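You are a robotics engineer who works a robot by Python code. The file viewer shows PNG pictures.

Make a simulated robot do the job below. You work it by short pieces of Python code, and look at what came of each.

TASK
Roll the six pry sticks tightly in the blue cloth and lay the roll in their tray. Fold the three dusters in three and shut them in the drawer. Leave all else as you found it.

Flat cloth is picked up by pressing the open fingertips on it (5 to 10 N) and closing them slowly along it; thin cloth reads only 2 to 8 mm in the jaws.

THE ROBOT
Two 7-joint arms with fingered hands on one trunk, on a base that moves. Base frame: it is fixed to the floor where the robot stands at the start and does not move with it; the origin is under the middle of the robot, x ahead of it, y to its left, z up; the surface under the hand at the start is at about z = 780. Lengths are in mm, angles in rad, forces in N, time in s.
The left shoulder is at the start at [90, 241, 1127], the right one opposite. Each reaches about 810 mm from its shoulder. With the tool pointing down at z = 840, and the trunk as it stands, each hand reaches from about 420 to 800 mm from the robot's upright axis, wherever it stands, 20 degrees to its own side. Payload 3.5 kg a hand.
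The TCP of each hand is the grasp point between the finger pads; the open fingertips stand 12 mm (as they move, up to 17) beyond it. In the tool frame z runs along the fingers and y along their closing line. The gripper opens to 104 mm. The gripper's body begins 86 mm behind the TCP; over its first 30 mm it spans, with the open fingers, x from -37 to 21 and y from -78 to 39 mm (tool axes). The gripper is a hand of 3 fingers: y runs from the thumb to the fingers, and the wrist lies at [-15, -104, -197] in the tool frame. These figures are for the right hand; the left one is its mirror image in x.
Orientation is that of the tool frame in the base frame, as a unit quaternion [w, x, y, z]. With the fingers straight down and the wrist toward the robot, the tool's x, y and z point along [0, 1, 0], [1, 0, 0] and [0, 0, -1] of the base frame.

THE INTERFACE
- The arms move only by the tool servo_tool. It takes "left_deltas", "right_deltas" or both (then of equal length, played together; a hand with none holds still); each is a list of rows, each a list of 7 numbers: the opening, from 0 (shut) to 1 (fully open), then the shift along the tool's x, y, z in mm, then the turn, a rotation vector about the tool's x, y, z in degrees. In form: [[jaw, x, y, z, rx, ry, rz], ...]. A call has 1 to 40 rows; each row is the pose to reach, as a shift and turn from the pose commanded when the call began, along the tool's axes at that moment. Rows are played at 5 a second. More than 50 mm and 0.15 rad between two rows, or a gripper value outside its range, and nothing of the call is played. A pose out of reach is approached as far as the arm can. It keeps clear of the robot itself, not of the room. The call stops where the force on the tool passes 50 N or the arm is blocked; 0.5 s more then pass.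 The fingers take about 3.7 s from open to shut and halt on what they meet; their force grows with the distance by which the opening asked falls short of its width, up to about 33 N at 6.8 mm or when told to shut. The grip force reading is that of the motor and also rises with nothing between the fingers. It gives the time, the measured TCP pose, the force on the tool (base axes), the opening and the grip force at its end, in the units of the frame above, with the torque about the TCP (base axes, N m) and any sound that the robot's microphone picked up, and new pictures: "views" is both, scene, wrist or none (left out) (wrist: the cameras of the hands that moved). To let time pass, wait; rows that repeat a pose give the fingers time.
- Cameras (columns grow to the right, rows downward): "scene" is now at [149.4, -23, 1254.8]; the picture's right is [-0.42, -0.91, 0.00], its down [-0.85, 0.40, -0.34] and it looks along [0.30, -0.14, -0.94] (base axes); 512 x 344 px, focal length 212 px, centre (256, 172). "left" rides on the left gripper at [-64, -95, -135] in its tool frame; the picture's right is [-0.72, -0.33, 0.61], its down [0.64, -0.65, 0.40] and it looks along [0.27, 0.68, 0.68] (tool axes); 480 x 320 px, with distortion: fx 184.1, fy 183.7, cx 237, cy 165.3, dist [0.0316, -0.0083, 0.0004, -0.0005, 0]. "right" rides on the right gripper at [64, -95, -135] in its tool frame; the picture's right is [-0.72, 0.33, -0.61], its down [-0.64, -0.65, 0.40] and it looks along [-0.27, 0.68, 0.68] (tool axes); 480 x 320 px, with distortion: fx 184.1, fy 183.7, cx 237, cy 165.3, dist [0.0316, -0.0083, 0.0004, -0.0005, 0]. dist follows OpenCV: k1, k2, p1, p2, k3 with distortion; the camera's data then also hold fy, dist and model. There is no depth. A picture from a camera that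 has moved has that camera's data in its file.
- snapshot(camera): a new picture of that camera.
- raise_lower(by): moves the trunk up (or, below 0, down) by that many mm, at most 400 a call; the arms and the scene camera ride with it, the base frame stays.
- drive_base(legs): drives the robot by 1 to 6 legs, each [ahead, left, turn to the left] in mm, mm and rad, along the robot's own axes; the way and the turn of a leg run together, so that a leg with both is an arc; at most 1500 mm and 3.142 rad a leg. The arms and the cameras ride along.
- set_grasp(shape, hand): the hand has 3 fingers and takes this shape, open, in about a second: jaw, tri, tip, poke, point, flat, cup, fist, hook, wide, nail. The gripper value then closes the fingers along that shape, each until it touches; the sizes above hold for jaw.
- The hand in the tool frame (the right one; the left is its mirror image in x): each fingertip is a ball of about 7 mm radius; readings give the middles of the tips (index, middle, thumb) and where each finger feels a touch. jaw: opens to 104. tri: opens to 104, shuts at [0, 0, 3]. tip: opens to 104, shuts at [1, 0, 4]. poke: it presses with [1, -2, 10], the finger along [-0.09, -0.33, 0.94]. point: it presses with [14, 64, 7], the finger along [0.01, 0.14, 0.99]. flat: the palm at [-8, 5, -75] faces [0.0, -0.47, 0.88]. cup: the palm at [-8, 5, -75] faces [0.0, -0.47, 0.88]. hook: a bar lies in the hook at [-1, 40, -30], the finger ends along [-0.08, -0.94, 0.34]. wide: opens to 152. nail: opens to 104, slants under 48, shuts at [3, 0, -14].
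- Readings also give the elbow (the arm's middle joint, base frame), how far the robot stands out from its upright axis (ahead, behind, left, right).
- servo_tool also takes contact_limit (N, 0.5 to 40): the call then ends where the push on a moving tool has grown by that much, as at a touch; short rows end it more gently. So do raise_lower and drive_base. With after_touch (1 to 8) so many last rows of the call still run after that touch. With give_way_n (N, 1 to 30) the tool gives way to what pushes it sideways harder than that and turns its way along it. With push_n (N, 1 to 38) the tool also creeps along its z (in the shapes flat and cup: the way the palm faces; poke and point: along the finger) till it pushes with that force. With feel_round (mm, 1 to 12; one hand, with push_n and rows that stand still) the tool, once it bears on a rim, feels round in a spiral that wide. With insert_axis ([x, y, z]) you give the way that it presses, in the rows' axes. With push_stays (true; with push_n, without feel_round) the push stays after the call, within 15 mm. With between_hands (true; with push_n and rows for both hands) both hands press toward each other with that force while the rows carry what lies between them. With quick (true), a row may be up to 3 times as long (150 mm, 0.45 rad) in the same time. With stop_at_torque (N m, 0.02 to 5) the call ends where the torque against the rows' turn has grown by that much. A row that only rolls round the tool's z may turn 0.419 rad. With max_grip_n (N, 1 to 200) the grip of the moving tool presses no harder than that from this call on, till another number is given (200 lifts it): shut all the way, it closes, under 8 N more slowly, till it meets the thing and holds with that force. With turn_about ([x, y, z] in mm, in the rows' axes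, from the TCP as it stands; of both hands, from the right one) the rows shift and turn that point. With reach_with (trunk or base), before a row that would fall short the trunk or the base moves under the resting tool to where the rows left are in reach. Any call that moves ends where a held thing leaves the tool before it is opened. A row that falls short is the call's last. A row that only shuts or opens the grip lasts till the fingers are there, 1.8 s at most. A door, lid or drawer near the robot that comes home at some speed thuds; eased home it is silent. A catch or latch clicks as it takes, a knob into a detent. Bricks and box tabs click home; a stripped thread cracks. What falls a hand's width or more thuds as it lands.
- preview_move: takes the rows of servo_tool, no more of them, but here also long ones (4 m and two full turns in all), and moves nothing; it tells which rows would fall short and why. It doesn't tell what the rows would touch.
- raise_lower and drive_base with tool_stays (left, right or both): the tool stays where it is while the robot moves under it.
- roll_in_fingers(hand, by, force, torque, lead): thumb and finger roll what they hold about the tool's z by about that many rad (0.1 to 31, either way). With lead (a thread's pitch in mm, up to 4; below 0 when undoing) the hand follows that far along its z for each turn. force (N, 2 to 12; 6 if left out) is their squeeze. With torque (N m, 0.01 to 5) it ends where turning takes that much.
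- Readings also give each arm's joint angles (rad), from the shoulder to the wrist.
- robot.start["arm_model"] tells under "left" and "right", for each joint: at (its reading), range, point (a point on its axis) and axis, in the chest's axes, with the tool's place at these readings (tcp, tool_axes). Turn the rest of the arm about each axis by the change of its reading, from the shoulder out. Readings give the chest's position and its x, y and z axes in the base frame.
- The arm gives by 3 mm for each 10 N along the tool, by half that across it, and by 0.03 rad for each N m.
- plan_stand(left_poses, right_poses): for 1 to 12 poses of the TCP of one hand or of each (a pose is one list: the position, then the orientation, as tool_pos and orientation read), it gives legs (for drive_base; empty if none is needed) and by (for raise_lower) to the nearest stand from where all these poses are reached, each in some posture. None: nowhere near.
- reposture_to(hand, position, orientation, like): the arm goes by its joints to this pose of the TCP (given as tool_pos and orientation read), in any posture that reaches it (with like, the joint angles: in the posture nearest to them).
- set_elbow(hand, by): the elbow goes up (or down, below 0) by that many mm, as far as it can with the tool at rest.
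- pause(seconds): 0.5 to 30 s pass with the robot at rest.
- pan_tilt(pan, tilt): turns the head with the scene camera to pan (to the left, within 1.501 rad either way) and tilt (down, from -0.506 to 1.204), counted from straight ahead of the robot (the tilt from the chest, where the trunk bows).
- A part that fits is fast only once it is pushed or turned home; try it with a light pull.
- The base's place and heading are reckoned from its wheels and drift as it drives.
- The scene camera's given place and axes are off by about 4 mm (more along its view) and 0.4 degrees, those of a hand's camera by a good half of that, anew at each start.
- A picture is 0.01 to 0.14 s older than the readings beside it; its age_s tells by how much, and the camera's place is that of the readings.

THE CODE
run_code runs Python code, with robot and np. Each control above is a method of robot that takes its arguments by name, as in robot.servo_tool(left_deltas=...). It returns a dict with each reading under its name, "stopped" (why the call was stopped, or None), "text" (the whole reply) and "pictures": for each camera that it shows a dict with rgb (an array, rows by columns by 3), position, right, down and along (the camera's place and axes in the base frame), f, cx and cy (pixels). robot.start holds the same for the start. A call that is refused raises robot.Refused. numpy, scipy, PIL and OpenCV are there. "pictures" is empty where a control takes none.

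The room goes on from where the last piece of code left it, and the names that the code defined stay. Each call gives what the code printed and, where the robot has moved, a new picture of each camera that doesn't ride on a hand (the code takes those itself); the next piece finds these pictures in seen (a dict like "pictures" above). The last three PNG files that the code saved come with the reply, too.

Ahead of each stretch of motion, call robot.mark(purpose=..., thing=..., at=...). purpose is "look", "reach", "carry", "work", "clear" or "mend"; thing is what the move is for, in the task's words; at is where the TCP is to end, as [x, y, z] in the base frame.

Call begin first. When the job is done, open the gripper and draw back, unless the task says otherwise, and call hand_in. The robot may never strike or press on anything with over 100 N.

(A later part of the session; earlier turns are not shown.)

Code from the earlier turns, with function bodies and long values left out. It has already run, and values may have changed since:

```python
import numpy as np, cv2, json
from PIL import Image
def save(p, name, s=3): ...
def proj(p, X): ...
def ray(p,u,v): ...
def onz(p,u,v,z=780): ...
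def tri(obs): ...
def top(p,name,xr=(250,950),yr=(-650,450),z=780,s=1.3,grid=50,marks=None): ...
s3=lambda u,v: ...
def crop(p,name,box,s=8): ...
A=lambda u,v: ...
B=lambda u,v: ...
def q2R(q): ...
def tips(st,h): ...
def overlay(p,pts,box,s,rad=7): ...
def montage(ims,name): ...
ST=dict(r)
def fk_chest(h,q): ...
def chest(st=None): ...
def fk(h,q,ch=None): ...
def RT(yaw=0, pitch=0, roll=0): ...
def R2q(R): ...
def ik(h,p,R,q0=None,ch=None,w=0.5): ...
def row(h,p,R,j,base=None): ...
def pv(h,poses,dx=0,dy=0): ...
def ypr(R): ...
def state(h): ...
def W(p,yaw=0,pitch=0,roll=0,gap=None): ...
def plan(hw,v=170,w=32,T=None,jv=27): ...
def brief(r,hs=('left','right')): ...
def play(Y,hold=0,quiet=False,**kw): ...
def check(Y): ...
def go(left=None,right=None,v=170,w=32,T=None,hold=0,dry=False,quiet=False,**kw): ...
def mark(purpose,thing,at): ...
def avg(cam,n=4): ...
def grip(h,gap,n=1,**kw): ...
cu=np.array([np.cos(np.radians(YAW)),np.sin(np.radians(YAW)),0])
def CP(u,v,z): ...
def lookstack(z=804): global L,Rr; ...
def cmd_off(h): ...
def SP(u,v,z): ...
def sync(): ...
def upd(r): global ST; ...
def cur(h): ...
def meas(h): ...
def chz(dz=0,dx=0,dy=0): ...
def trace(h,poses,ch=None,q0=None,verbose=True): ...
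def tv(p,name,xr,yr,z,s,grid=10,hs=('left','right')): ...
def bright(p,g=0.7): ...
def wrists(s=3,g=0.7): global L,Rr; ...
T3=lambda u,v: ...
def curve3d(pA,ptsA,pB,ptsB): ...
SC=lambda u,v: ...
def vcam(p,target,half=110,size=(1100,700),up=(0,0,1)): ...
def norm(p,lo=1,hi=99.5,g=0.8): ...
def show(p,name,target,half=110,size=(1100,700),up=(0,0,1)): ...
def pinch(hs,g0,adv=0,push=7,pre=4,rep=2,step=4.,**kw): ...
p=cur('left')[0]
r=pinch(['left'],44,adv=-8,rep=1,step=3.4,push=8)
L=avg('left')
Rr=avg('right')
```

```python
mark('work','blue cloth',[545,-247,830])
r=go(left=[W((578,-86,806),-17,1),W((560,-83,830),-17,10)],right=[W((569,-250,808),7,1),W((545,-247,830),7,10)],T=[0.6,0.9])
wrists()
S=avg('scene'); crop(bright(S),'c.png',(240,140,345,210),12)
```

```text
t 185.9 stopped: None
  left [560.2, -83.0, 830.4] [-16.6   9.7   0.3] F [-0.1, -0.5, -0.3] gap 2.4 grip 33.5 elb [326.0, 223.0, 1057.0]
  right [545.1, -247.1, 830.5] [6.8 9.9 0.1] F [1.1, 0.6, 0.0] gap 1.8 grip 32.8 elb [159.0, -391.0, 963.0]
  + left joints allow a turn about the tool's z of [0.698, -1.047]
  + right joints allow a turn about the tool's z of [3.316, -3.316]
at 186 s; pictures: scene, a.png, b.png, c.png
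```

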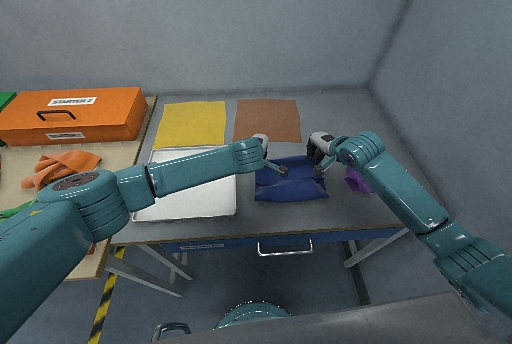

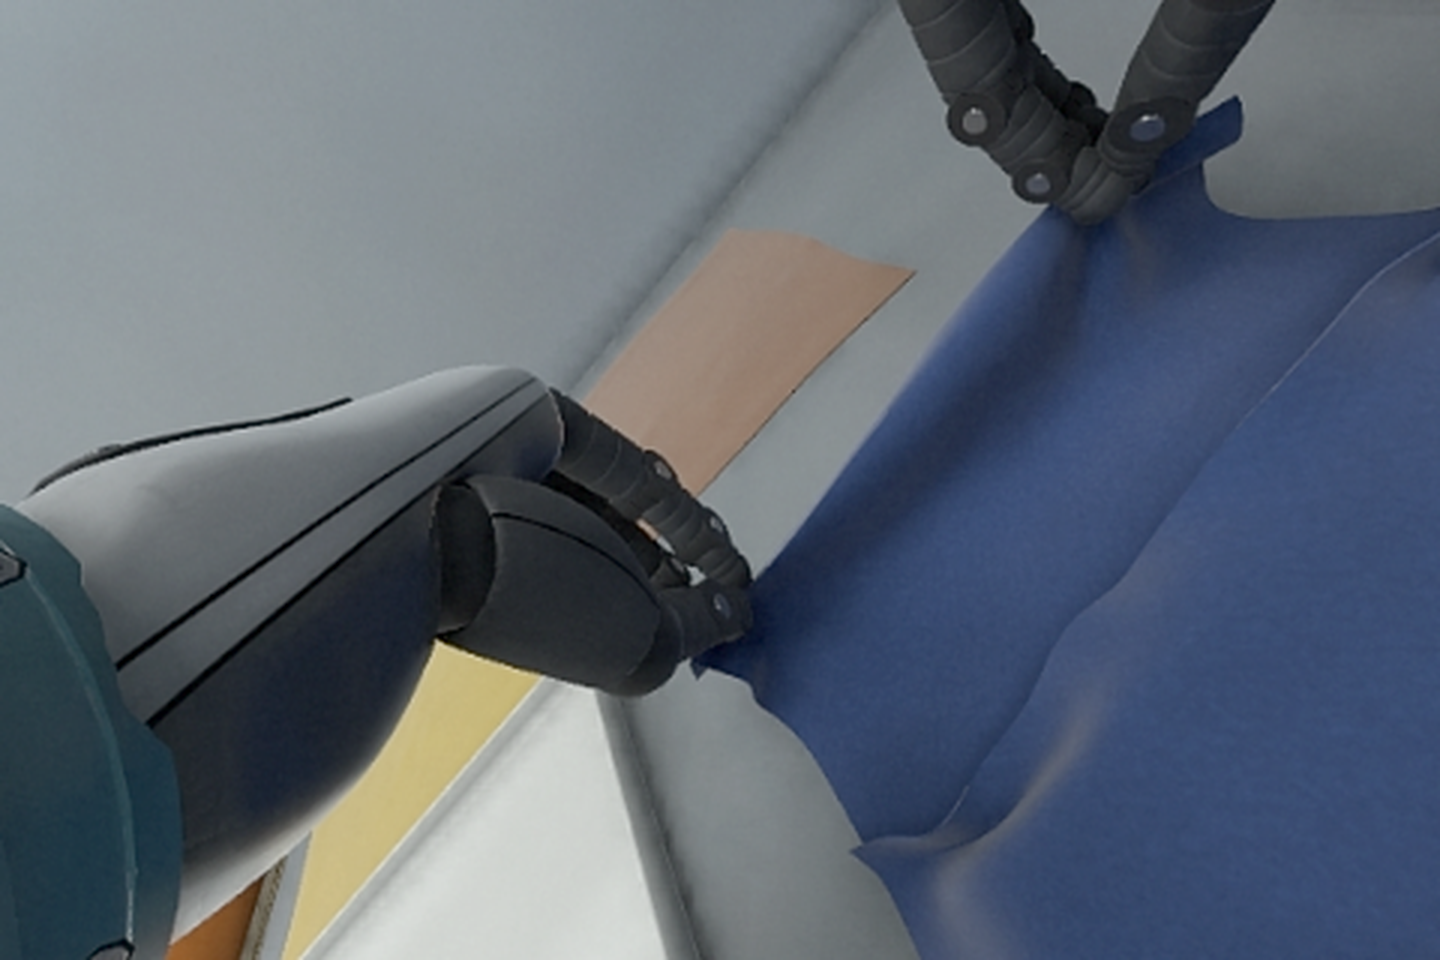

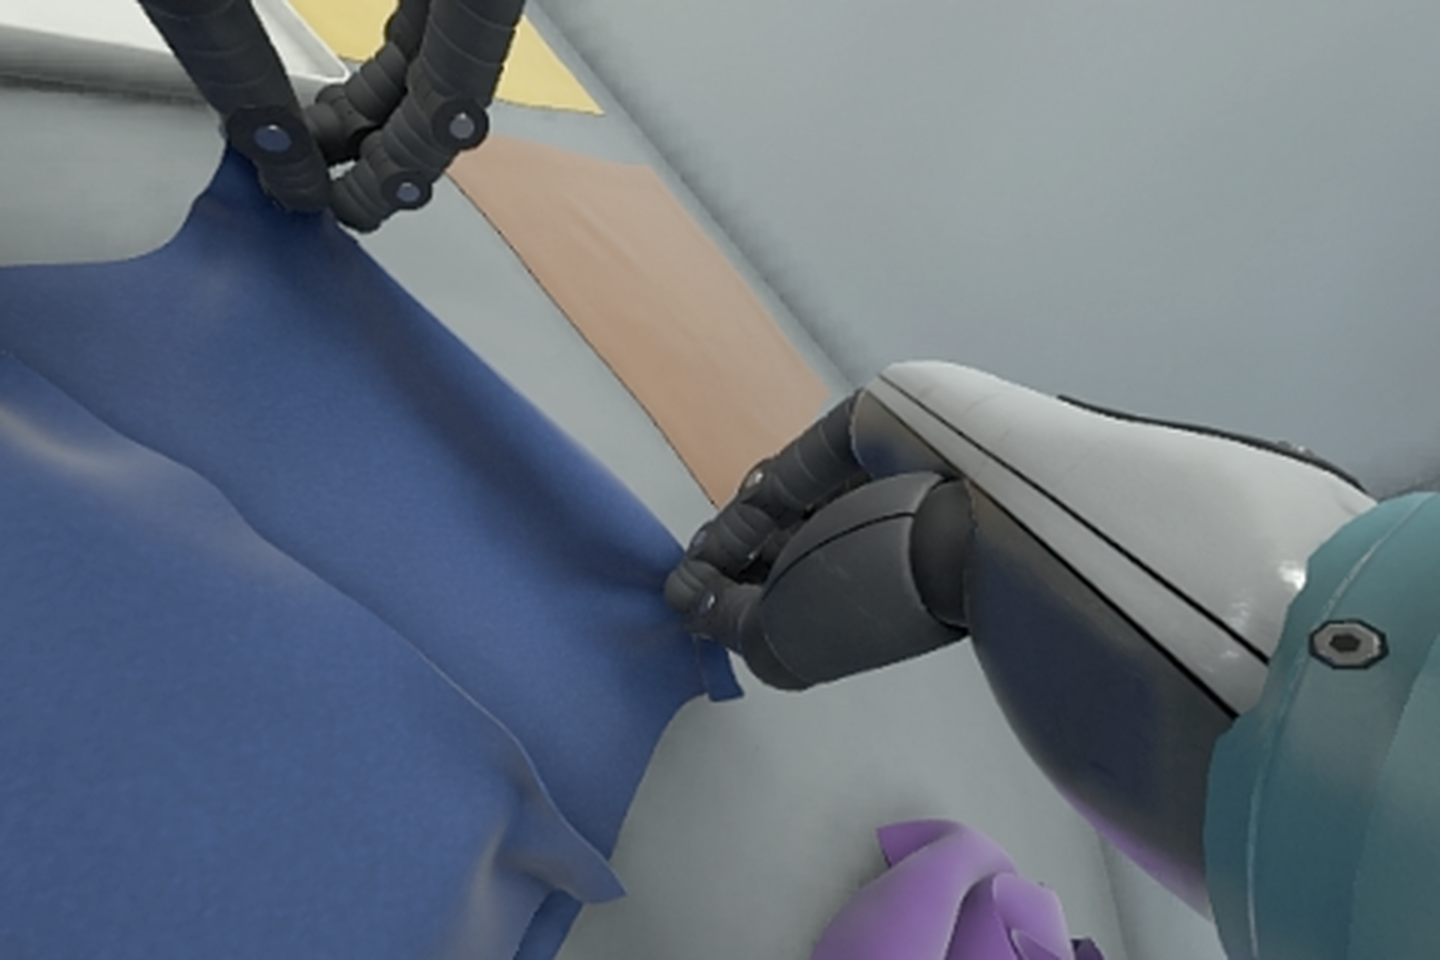

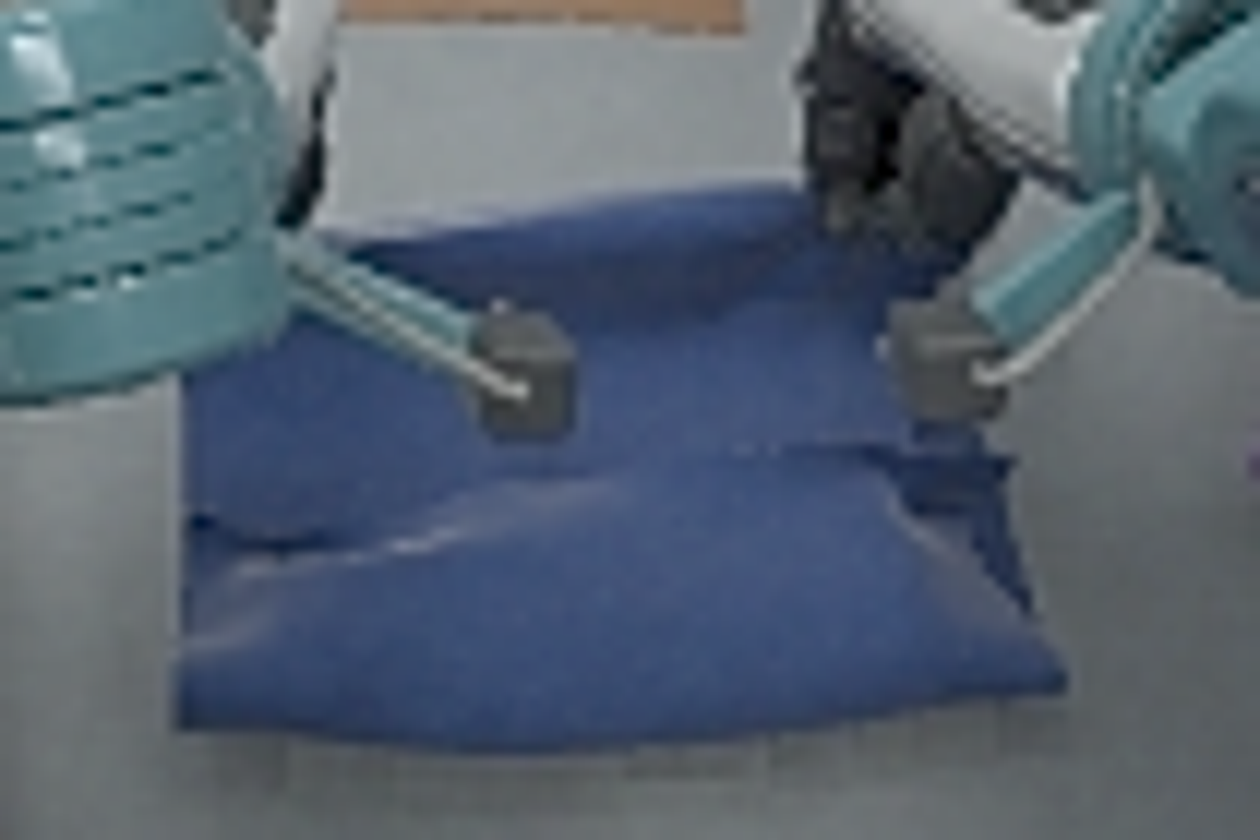

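```python
FL=np.array([484.,-77,0]); FR=np.array([471.,-241,0])
prof=[(28,836,22),(-18,836,32),(-54,825,40),(-70,812,42)]
mark('work','blue cloth',FR-cu*70+[0,0,812])
r=go(left=[W(FL+cu*u+[0,0,z],-16,pt) for u,z,pt in prof],right=[W(FR+cu*u+[0,0,z],6,pt) for u,z,pt in prof],T=[0.9,0.8,0.7,0.6])
wrists()
S=avg('scene'); crop(bright(S),'c.png',(240,155,345,225),12)
```

```text
t 189.4 stopped: None
  left [414.4, -69.9, 812.3] [-16.3  41.6   0.1] F [0.1, -0.1, 0.6] gap 2.4 grip 33.0 elb [252.0, 268.0, 972.0]
  right [401.5, -233.3, 812.4] [ 6.2 42.  -0.3] F [1.6, 0.6, 0.7] gap 1.8 grip 32.6 elb [-76.0, -308.0, 948.0]
  + left joints allow a turn about the tool's z of [2.094, -1.047]
  + right joints allow a turn about the tool's z of [0.349, -1.222]
at 189 s; pictures: scene, a.png, b.png, c.png
```

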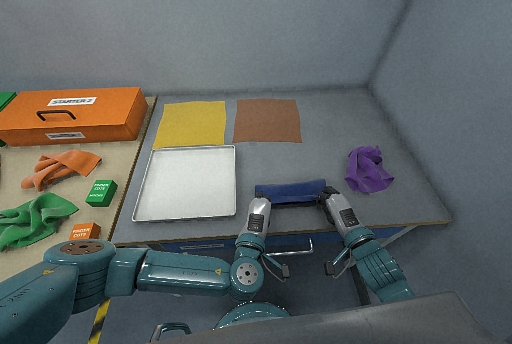

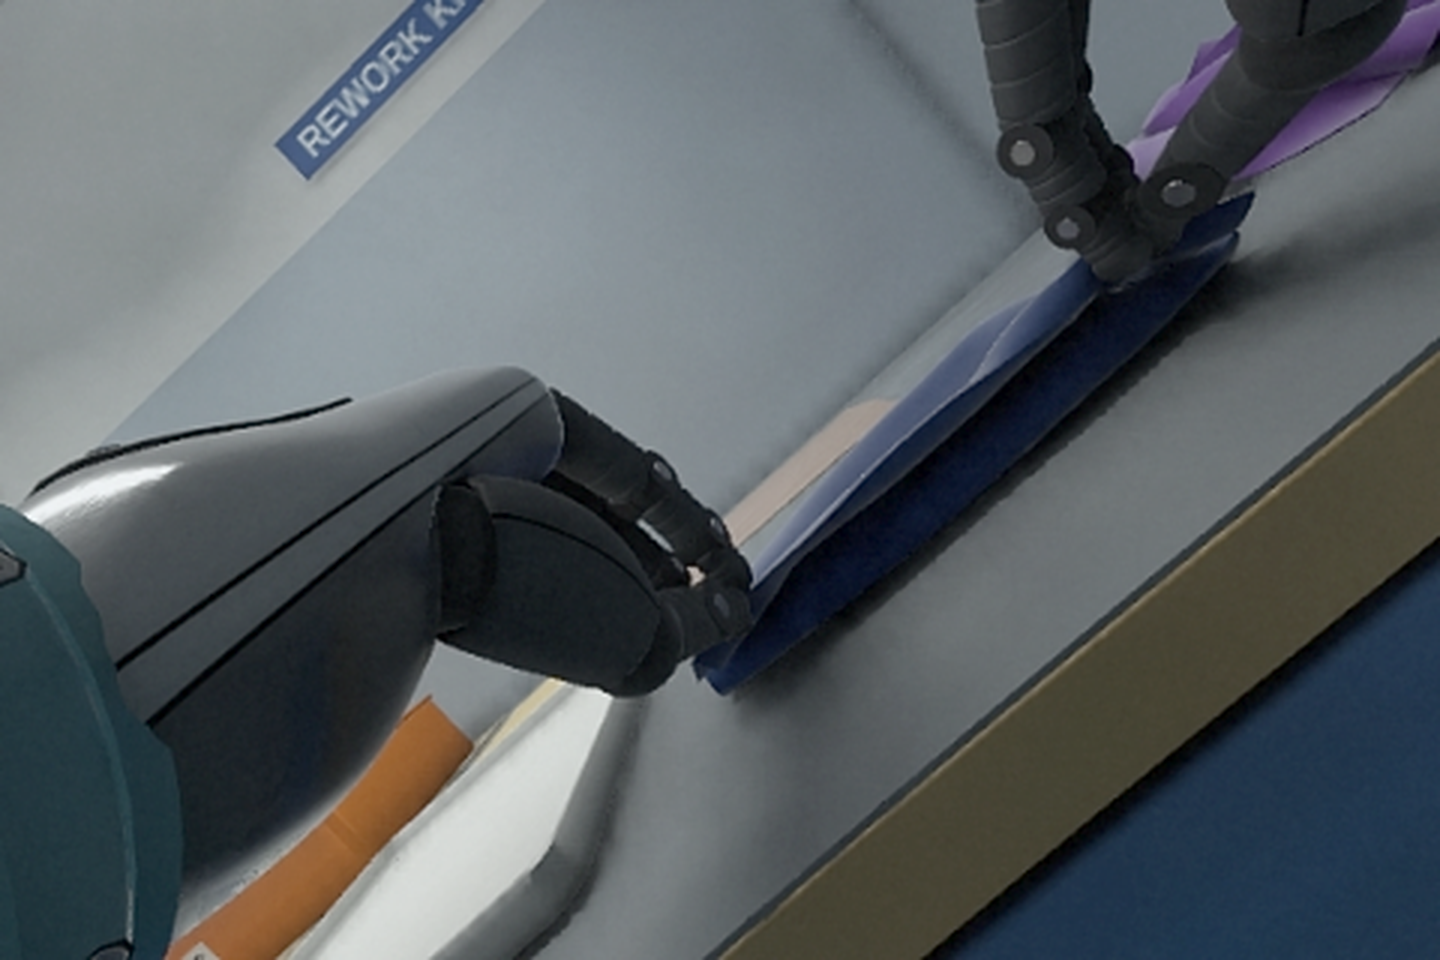

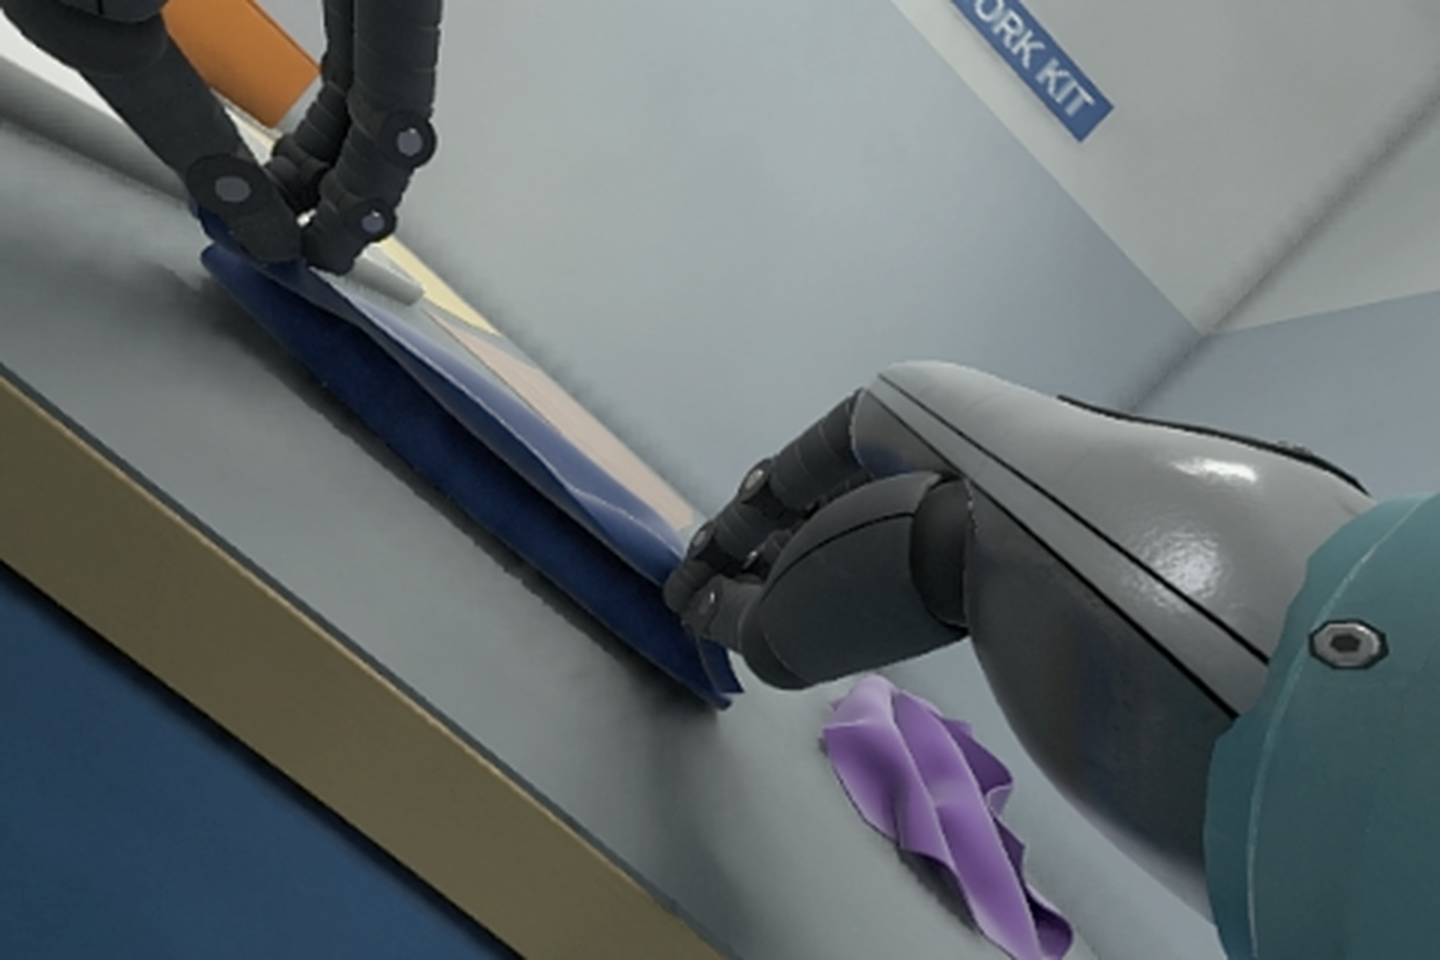

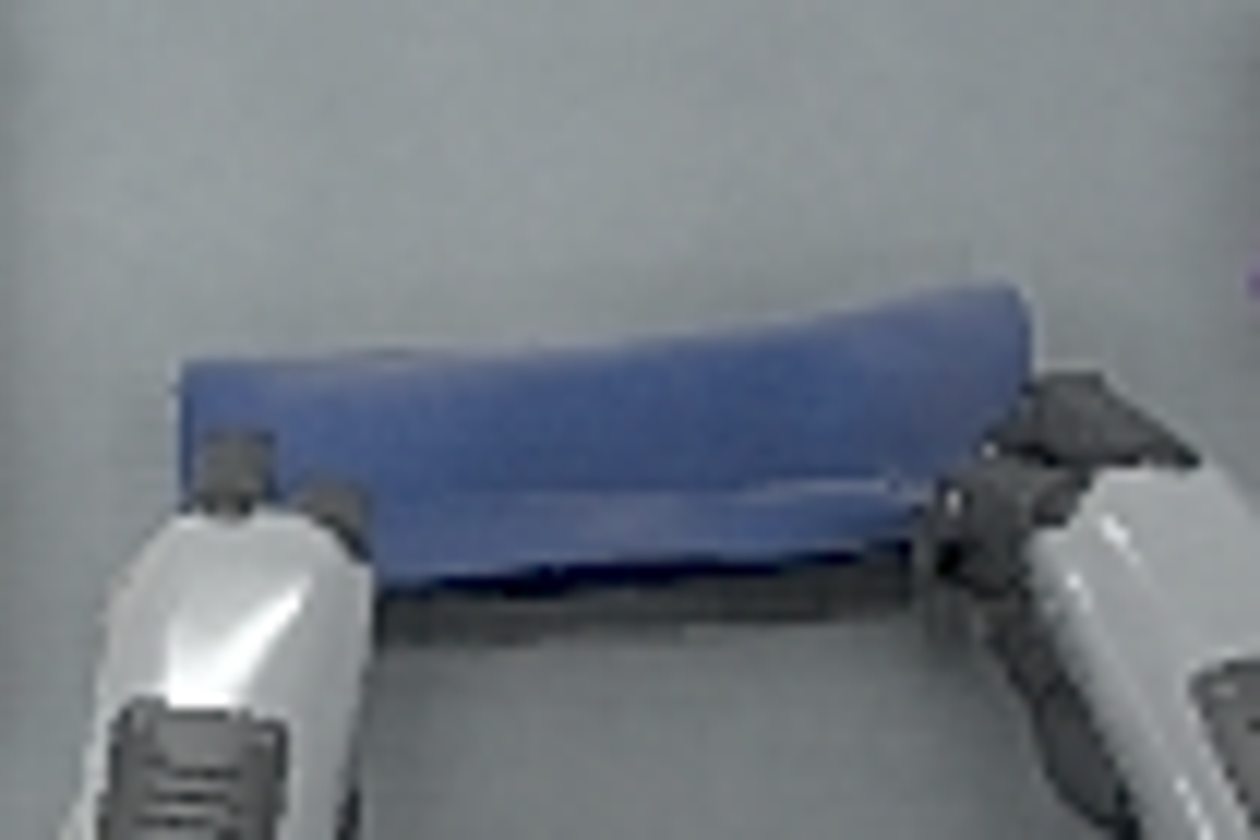

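```python
tv(bright(S),'a.png',(360,520),(-310,-20),805,4)
show(L,'b.png',(430,-160,795),half=130,size=(1300,500)); show(Rr,'c.png',(430,-160,795),half=130,size=(1300,500))
print(L['position'],Rr['position'])
```

```text
[242.6 -86.4 849.6] [ 234.9 -186.7  849.1]
at 189 s; pictures: a.png, b.png, c.png
```

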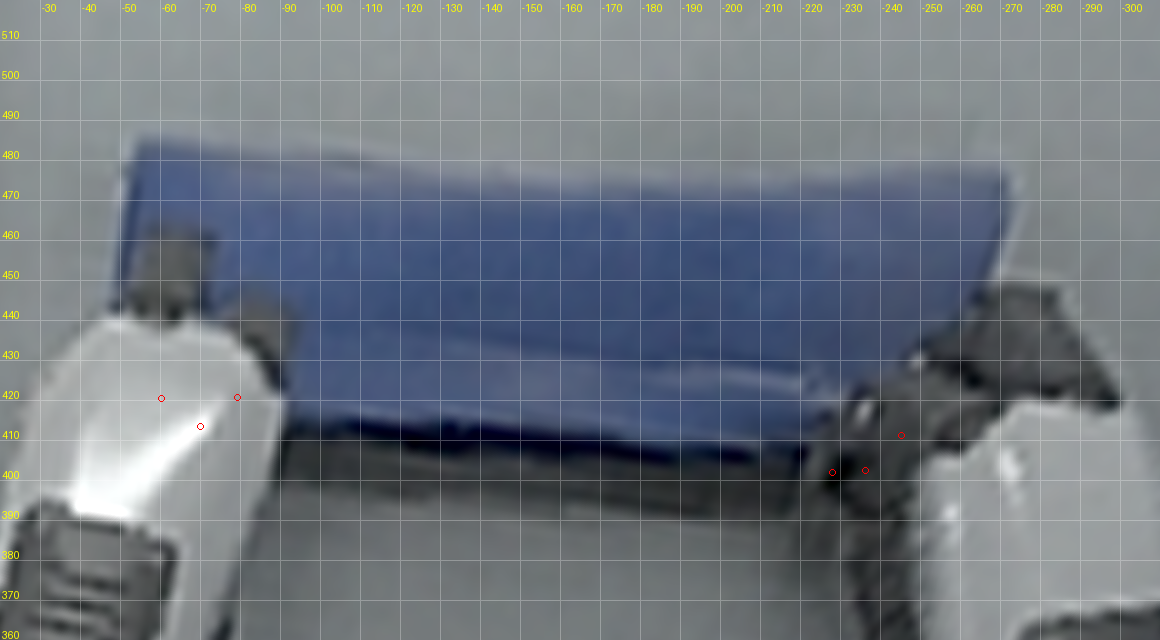

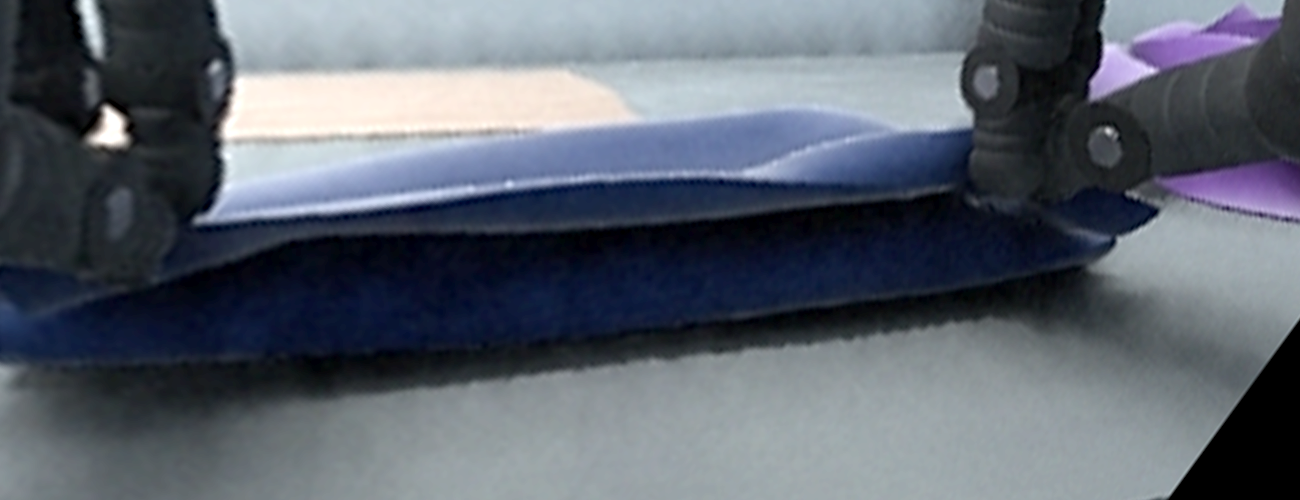

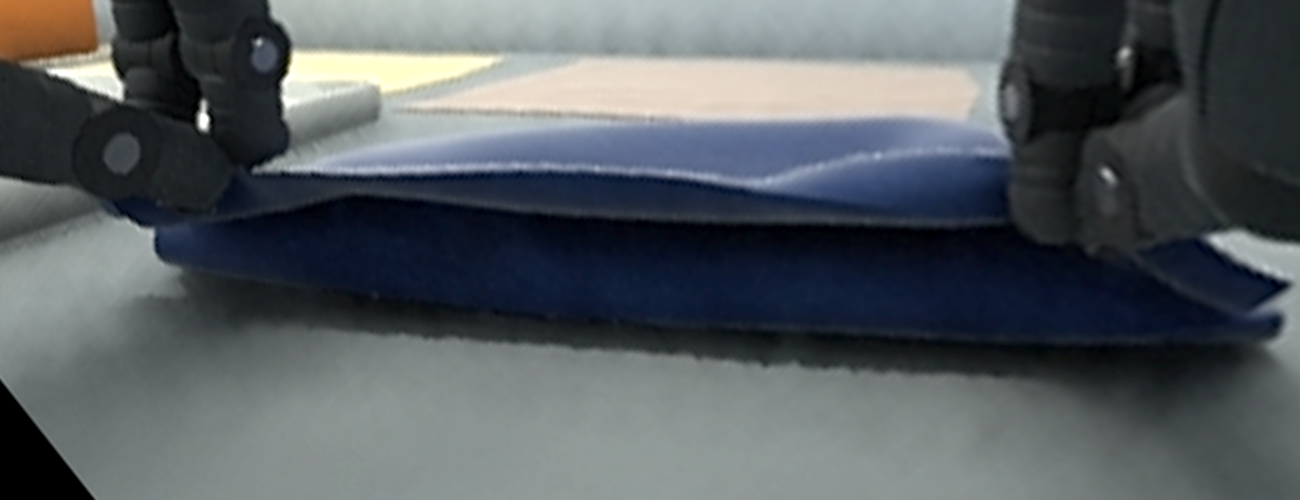

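```python
mark('work','blue cloth',[382,-231,799])
r=go(left=[W((406,-69,805),-16,41),W((401,-68.5,799),-16,40)],right=[W((389,-232,805),6,41),W((382,-231,799),6,40)],T=[0.6,0.6],contact_limit=6)
L=avg('left'); Rr=avg('right'); S=avg('scene')
tv(bright(S),'a.png',(360,520),(-310,-20),805,4)
show(L,'b.png',(420,-160,795),half=130,size=(1300,500)); show(Rr,'c.png',(420,-160,795),half=130,size=(1300,500))
```

```text
t 191.0 stopped: None
  left [401.0, -68.5, 798.9] [-15.7  40.5  -0.2] F [-0.1, 0.2, 0.6] gap 2.4 grip 33.2 elb [243.0, 267.0, 965.0]
  right [382.2, -231.2, 798.6] [ 5.8 39.9  0.3] F [1.4, -0.2, 1.3] gap 1.8 grip 32.8 elb [-90.0, -304.0, 955.0]
  + left joints allow a turn about the tool's z of [2.094, -1.047]
  + right joints allow a turn about the tool's z of [0.349, -1.222]
at 191 s; pictures: scene, a.png, b.png, c.png
```

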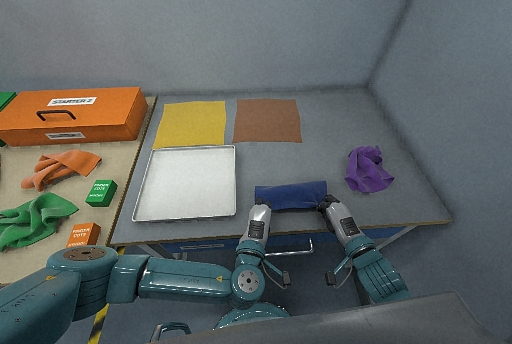

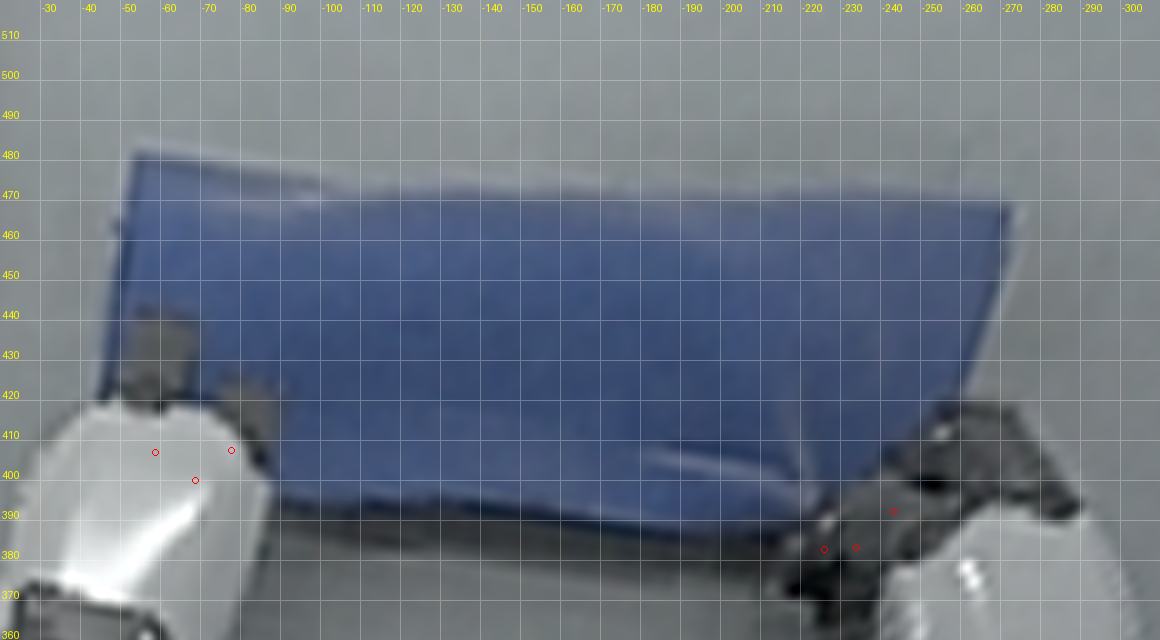

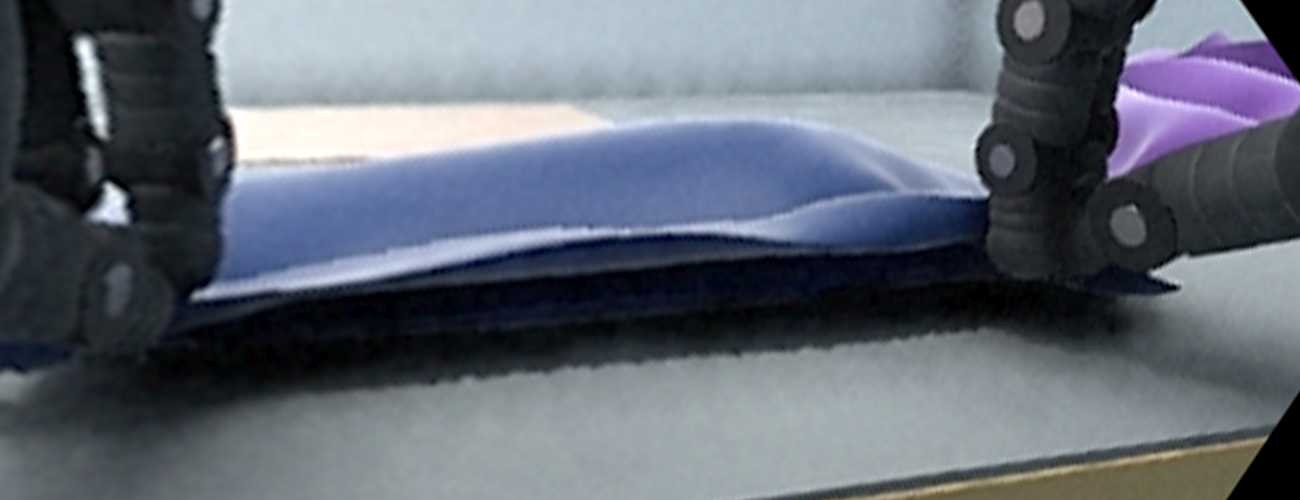

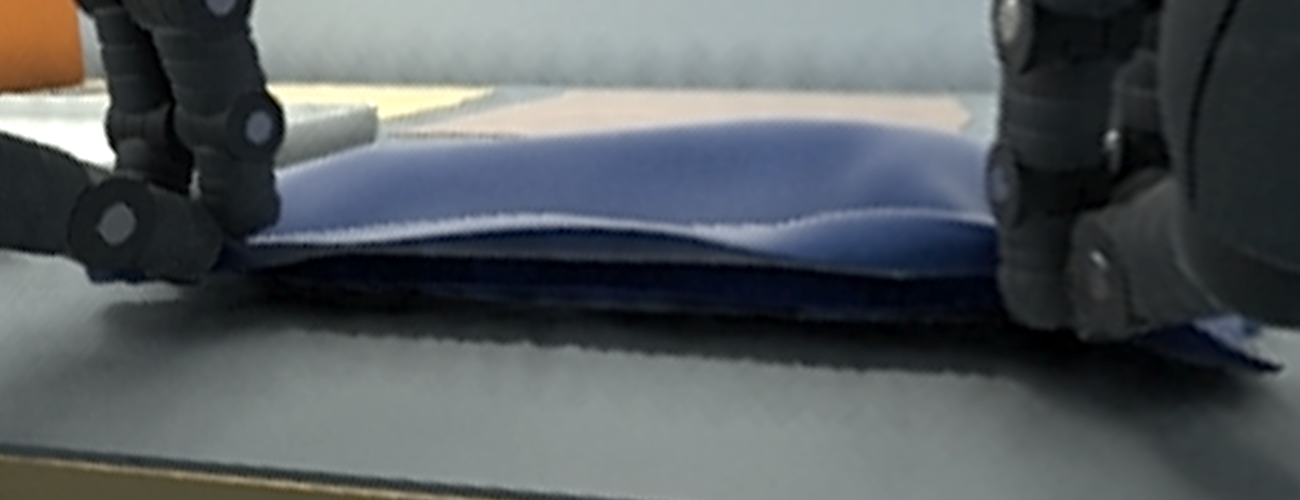

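```python
pl=cur('left')[0]; pr=cur('right')[0]
mark('clear','blue cloth',[415,-310,865])
r=go(left=[W(pl+[-1,0,5],-16,40,gap=14),W(pl+[-14,1,16],-16,36,gap=24),W((400,-80,850),-12,18,gap=50)],
     right=[W(pr+[-1,0,5],6,40,gap=14),W(pr+[-14,0,16],6,36,gap=24),W((405,-285,855),18,18,gap=30)],T=[0.6,0.5,1.1])
L=avg('left'); Rr=avg('right'); S=avg('scene')
tv(bright(S),'a.png',(360,520),(-310,-20),800,4)
show(L,'b.png',(430,-160,795),half=140,size=(1300,700)); show(Rr,'c.png',(430,-160,795),half=140,size=(1300,700))
```

```text
t 193.7 stopped: None
  left [399.4, -79.9, 850.1] [-12.1  17.6  -0.2] F [-0.5, 0.1, 0.0] gap 48.3 grip 0.0 elb [273.0, 247.0, 989.0]
  right [404.4, -284.5, 854.5] [17.8 18.1  0.1] F [1.1, 0.2, 0.1] gap 27.0 grip 0.1 elb [30.0, -503.0, 1062.0]
  + left joints allow a turn about the tool's z of [1.745, -0.873]
  + right joints allow a turn about the tool's z of [1.745, -0.349]
at 194 s; pictures: scene, a.png, b.png, c.png
```

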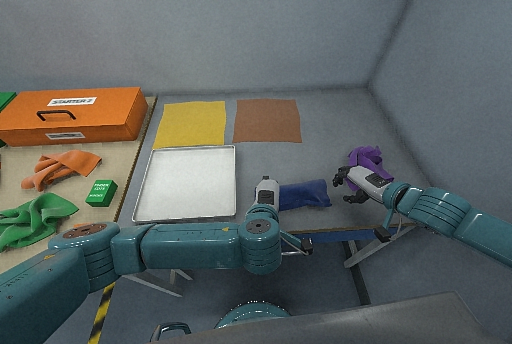

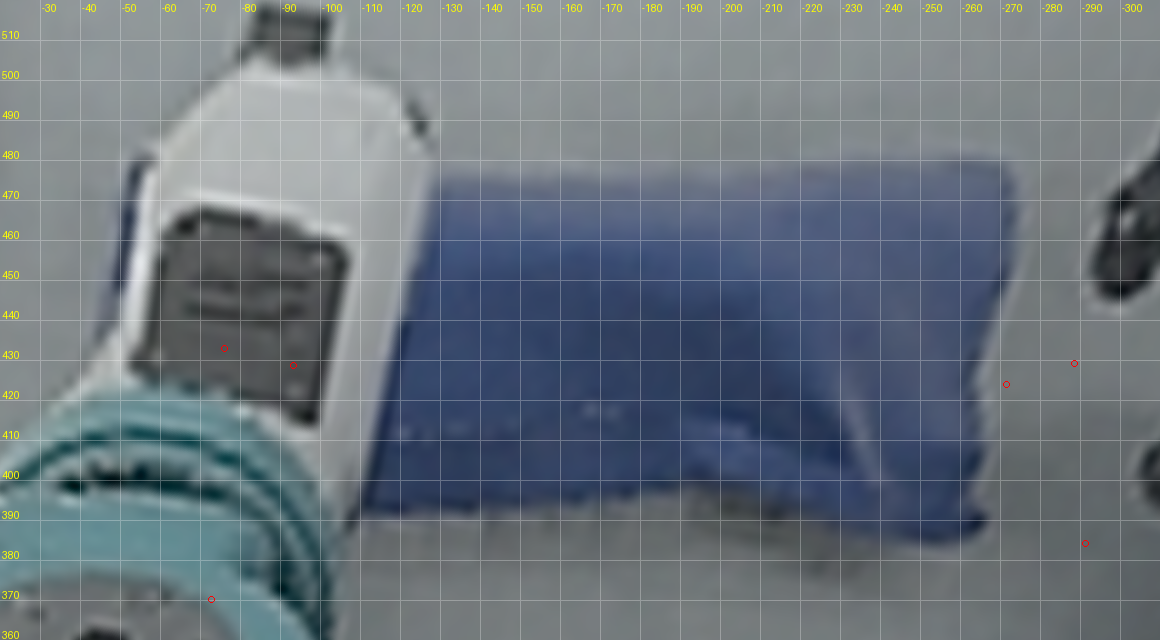

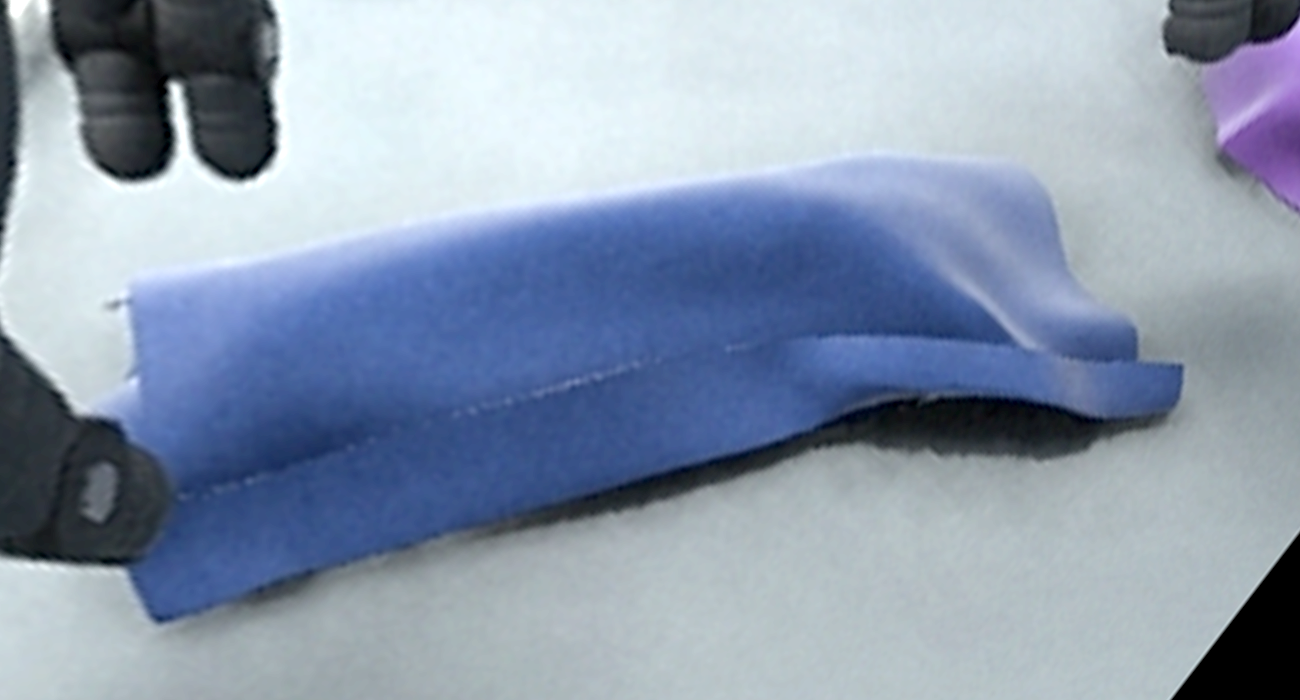

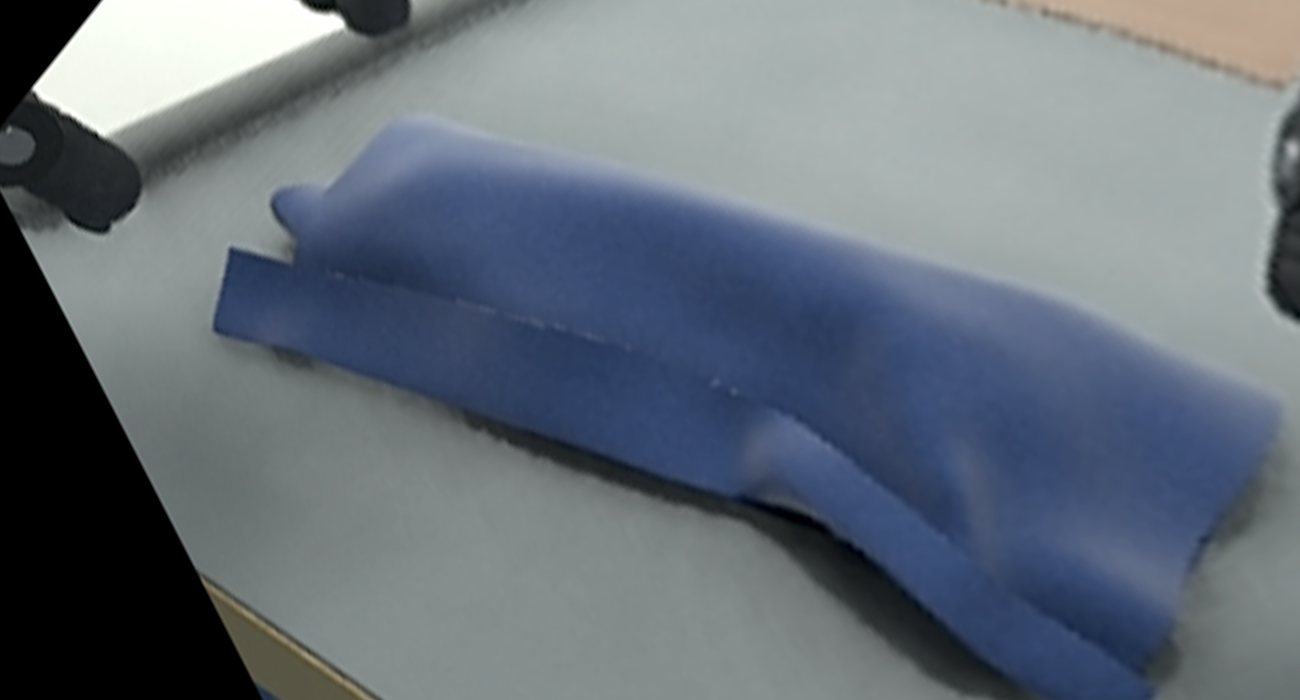

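```python
print(ST['stands out'], L['position'], Rr['position'])
for z,n in [(795,'a.png')]:
    a=top(norm(L),None,xr=(360,520),yr=(-310,-20),z=z,s=4)
tv(bright(L),'a.png',(360,520),(-310,-20),795,4); tv(bright(Rr),'b.png',(360,520),(-310,-20),795,4)
VL=vcam(L,(430,-160,795),140,(1300,700)); VR=vcam(Rr,(430,-160,795),140,(1300,700)); VS=vcam(S,(430,-160,795),140,(1300,700))
Image.fromarray(norm(VS)['rgb']).save('c.png')
print('fold left end',*tri([(VL,160,623),(VR,214,330)]))
print('hem edge curve'); curve3d(VL,[(250,478),(400,432),(550,388),(700,352),(830,336),(950,342)],VR,[(232,247),(330,273),(480,308),(620,345),(720,383),(800,425),(900,505),(1000,585)])
print('fold curve'); curve3d(VL,[(300,575),(500,520),(700,466),(820,428)],VR,[(214,330),(330,362),(480,412),(620,460),(740,496)])
print('top silhouette'); 
for u,v in [(300,252),(500,207),(700,178),(870,155)]:
    d=ray(VL,u,v); print([ (VL['position']+d*(x-VL['position'][0])/d[0]).round(1) for x in (450,465)])
```

```text
[460.0, 240.0, 310.0, 580.0] [ 258.2 -114.6  949.9] [ 259.2 -264.7  953.3]
fold left end [396.29655164 -57.9485407  780.7284846 ] [0.8 0.8]
hem edge curve
[402.5 -79.8 806.2] [0. 0.] 13
[ 408.2 -106.3  805.2] [0. 0.] 39
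[ 530.9 -151.4  694.7] [0. 0.] 138
[ 445.1 -176.3  778. ] [0. 0.] 123
[ 425.1 -199.6  794.3] [0. 0.] 144
[ 412.7 -221.5  798.2] [0.1 0.1] 167
fold curve
[388.7 -85.6 794.1] [0. 0.] 20
[ 377.5 -120.7  811.1] [0. 0.] 50
[ 375.2 -154.   817.2] [0. 0.] 92
[ 388.1 -181.3  806.5] [0. 0.] 153
top silhouette
[array([450. , -92.1, 819.5]), array([465. , -90.4, 809.3])]
[array([ 450. , -133.2,  823.4]), array([ 465. , -134.6,  813.5])]
[array([ 450. , -176.4,  823.4]), array([ 465. , -181.2,  813.6])]
[array([ 450. , -215.7,  823.1]), array([ 465. , -223.6,  813.2])]
at 194 s; pictures: a.png, b.png, c.png
```

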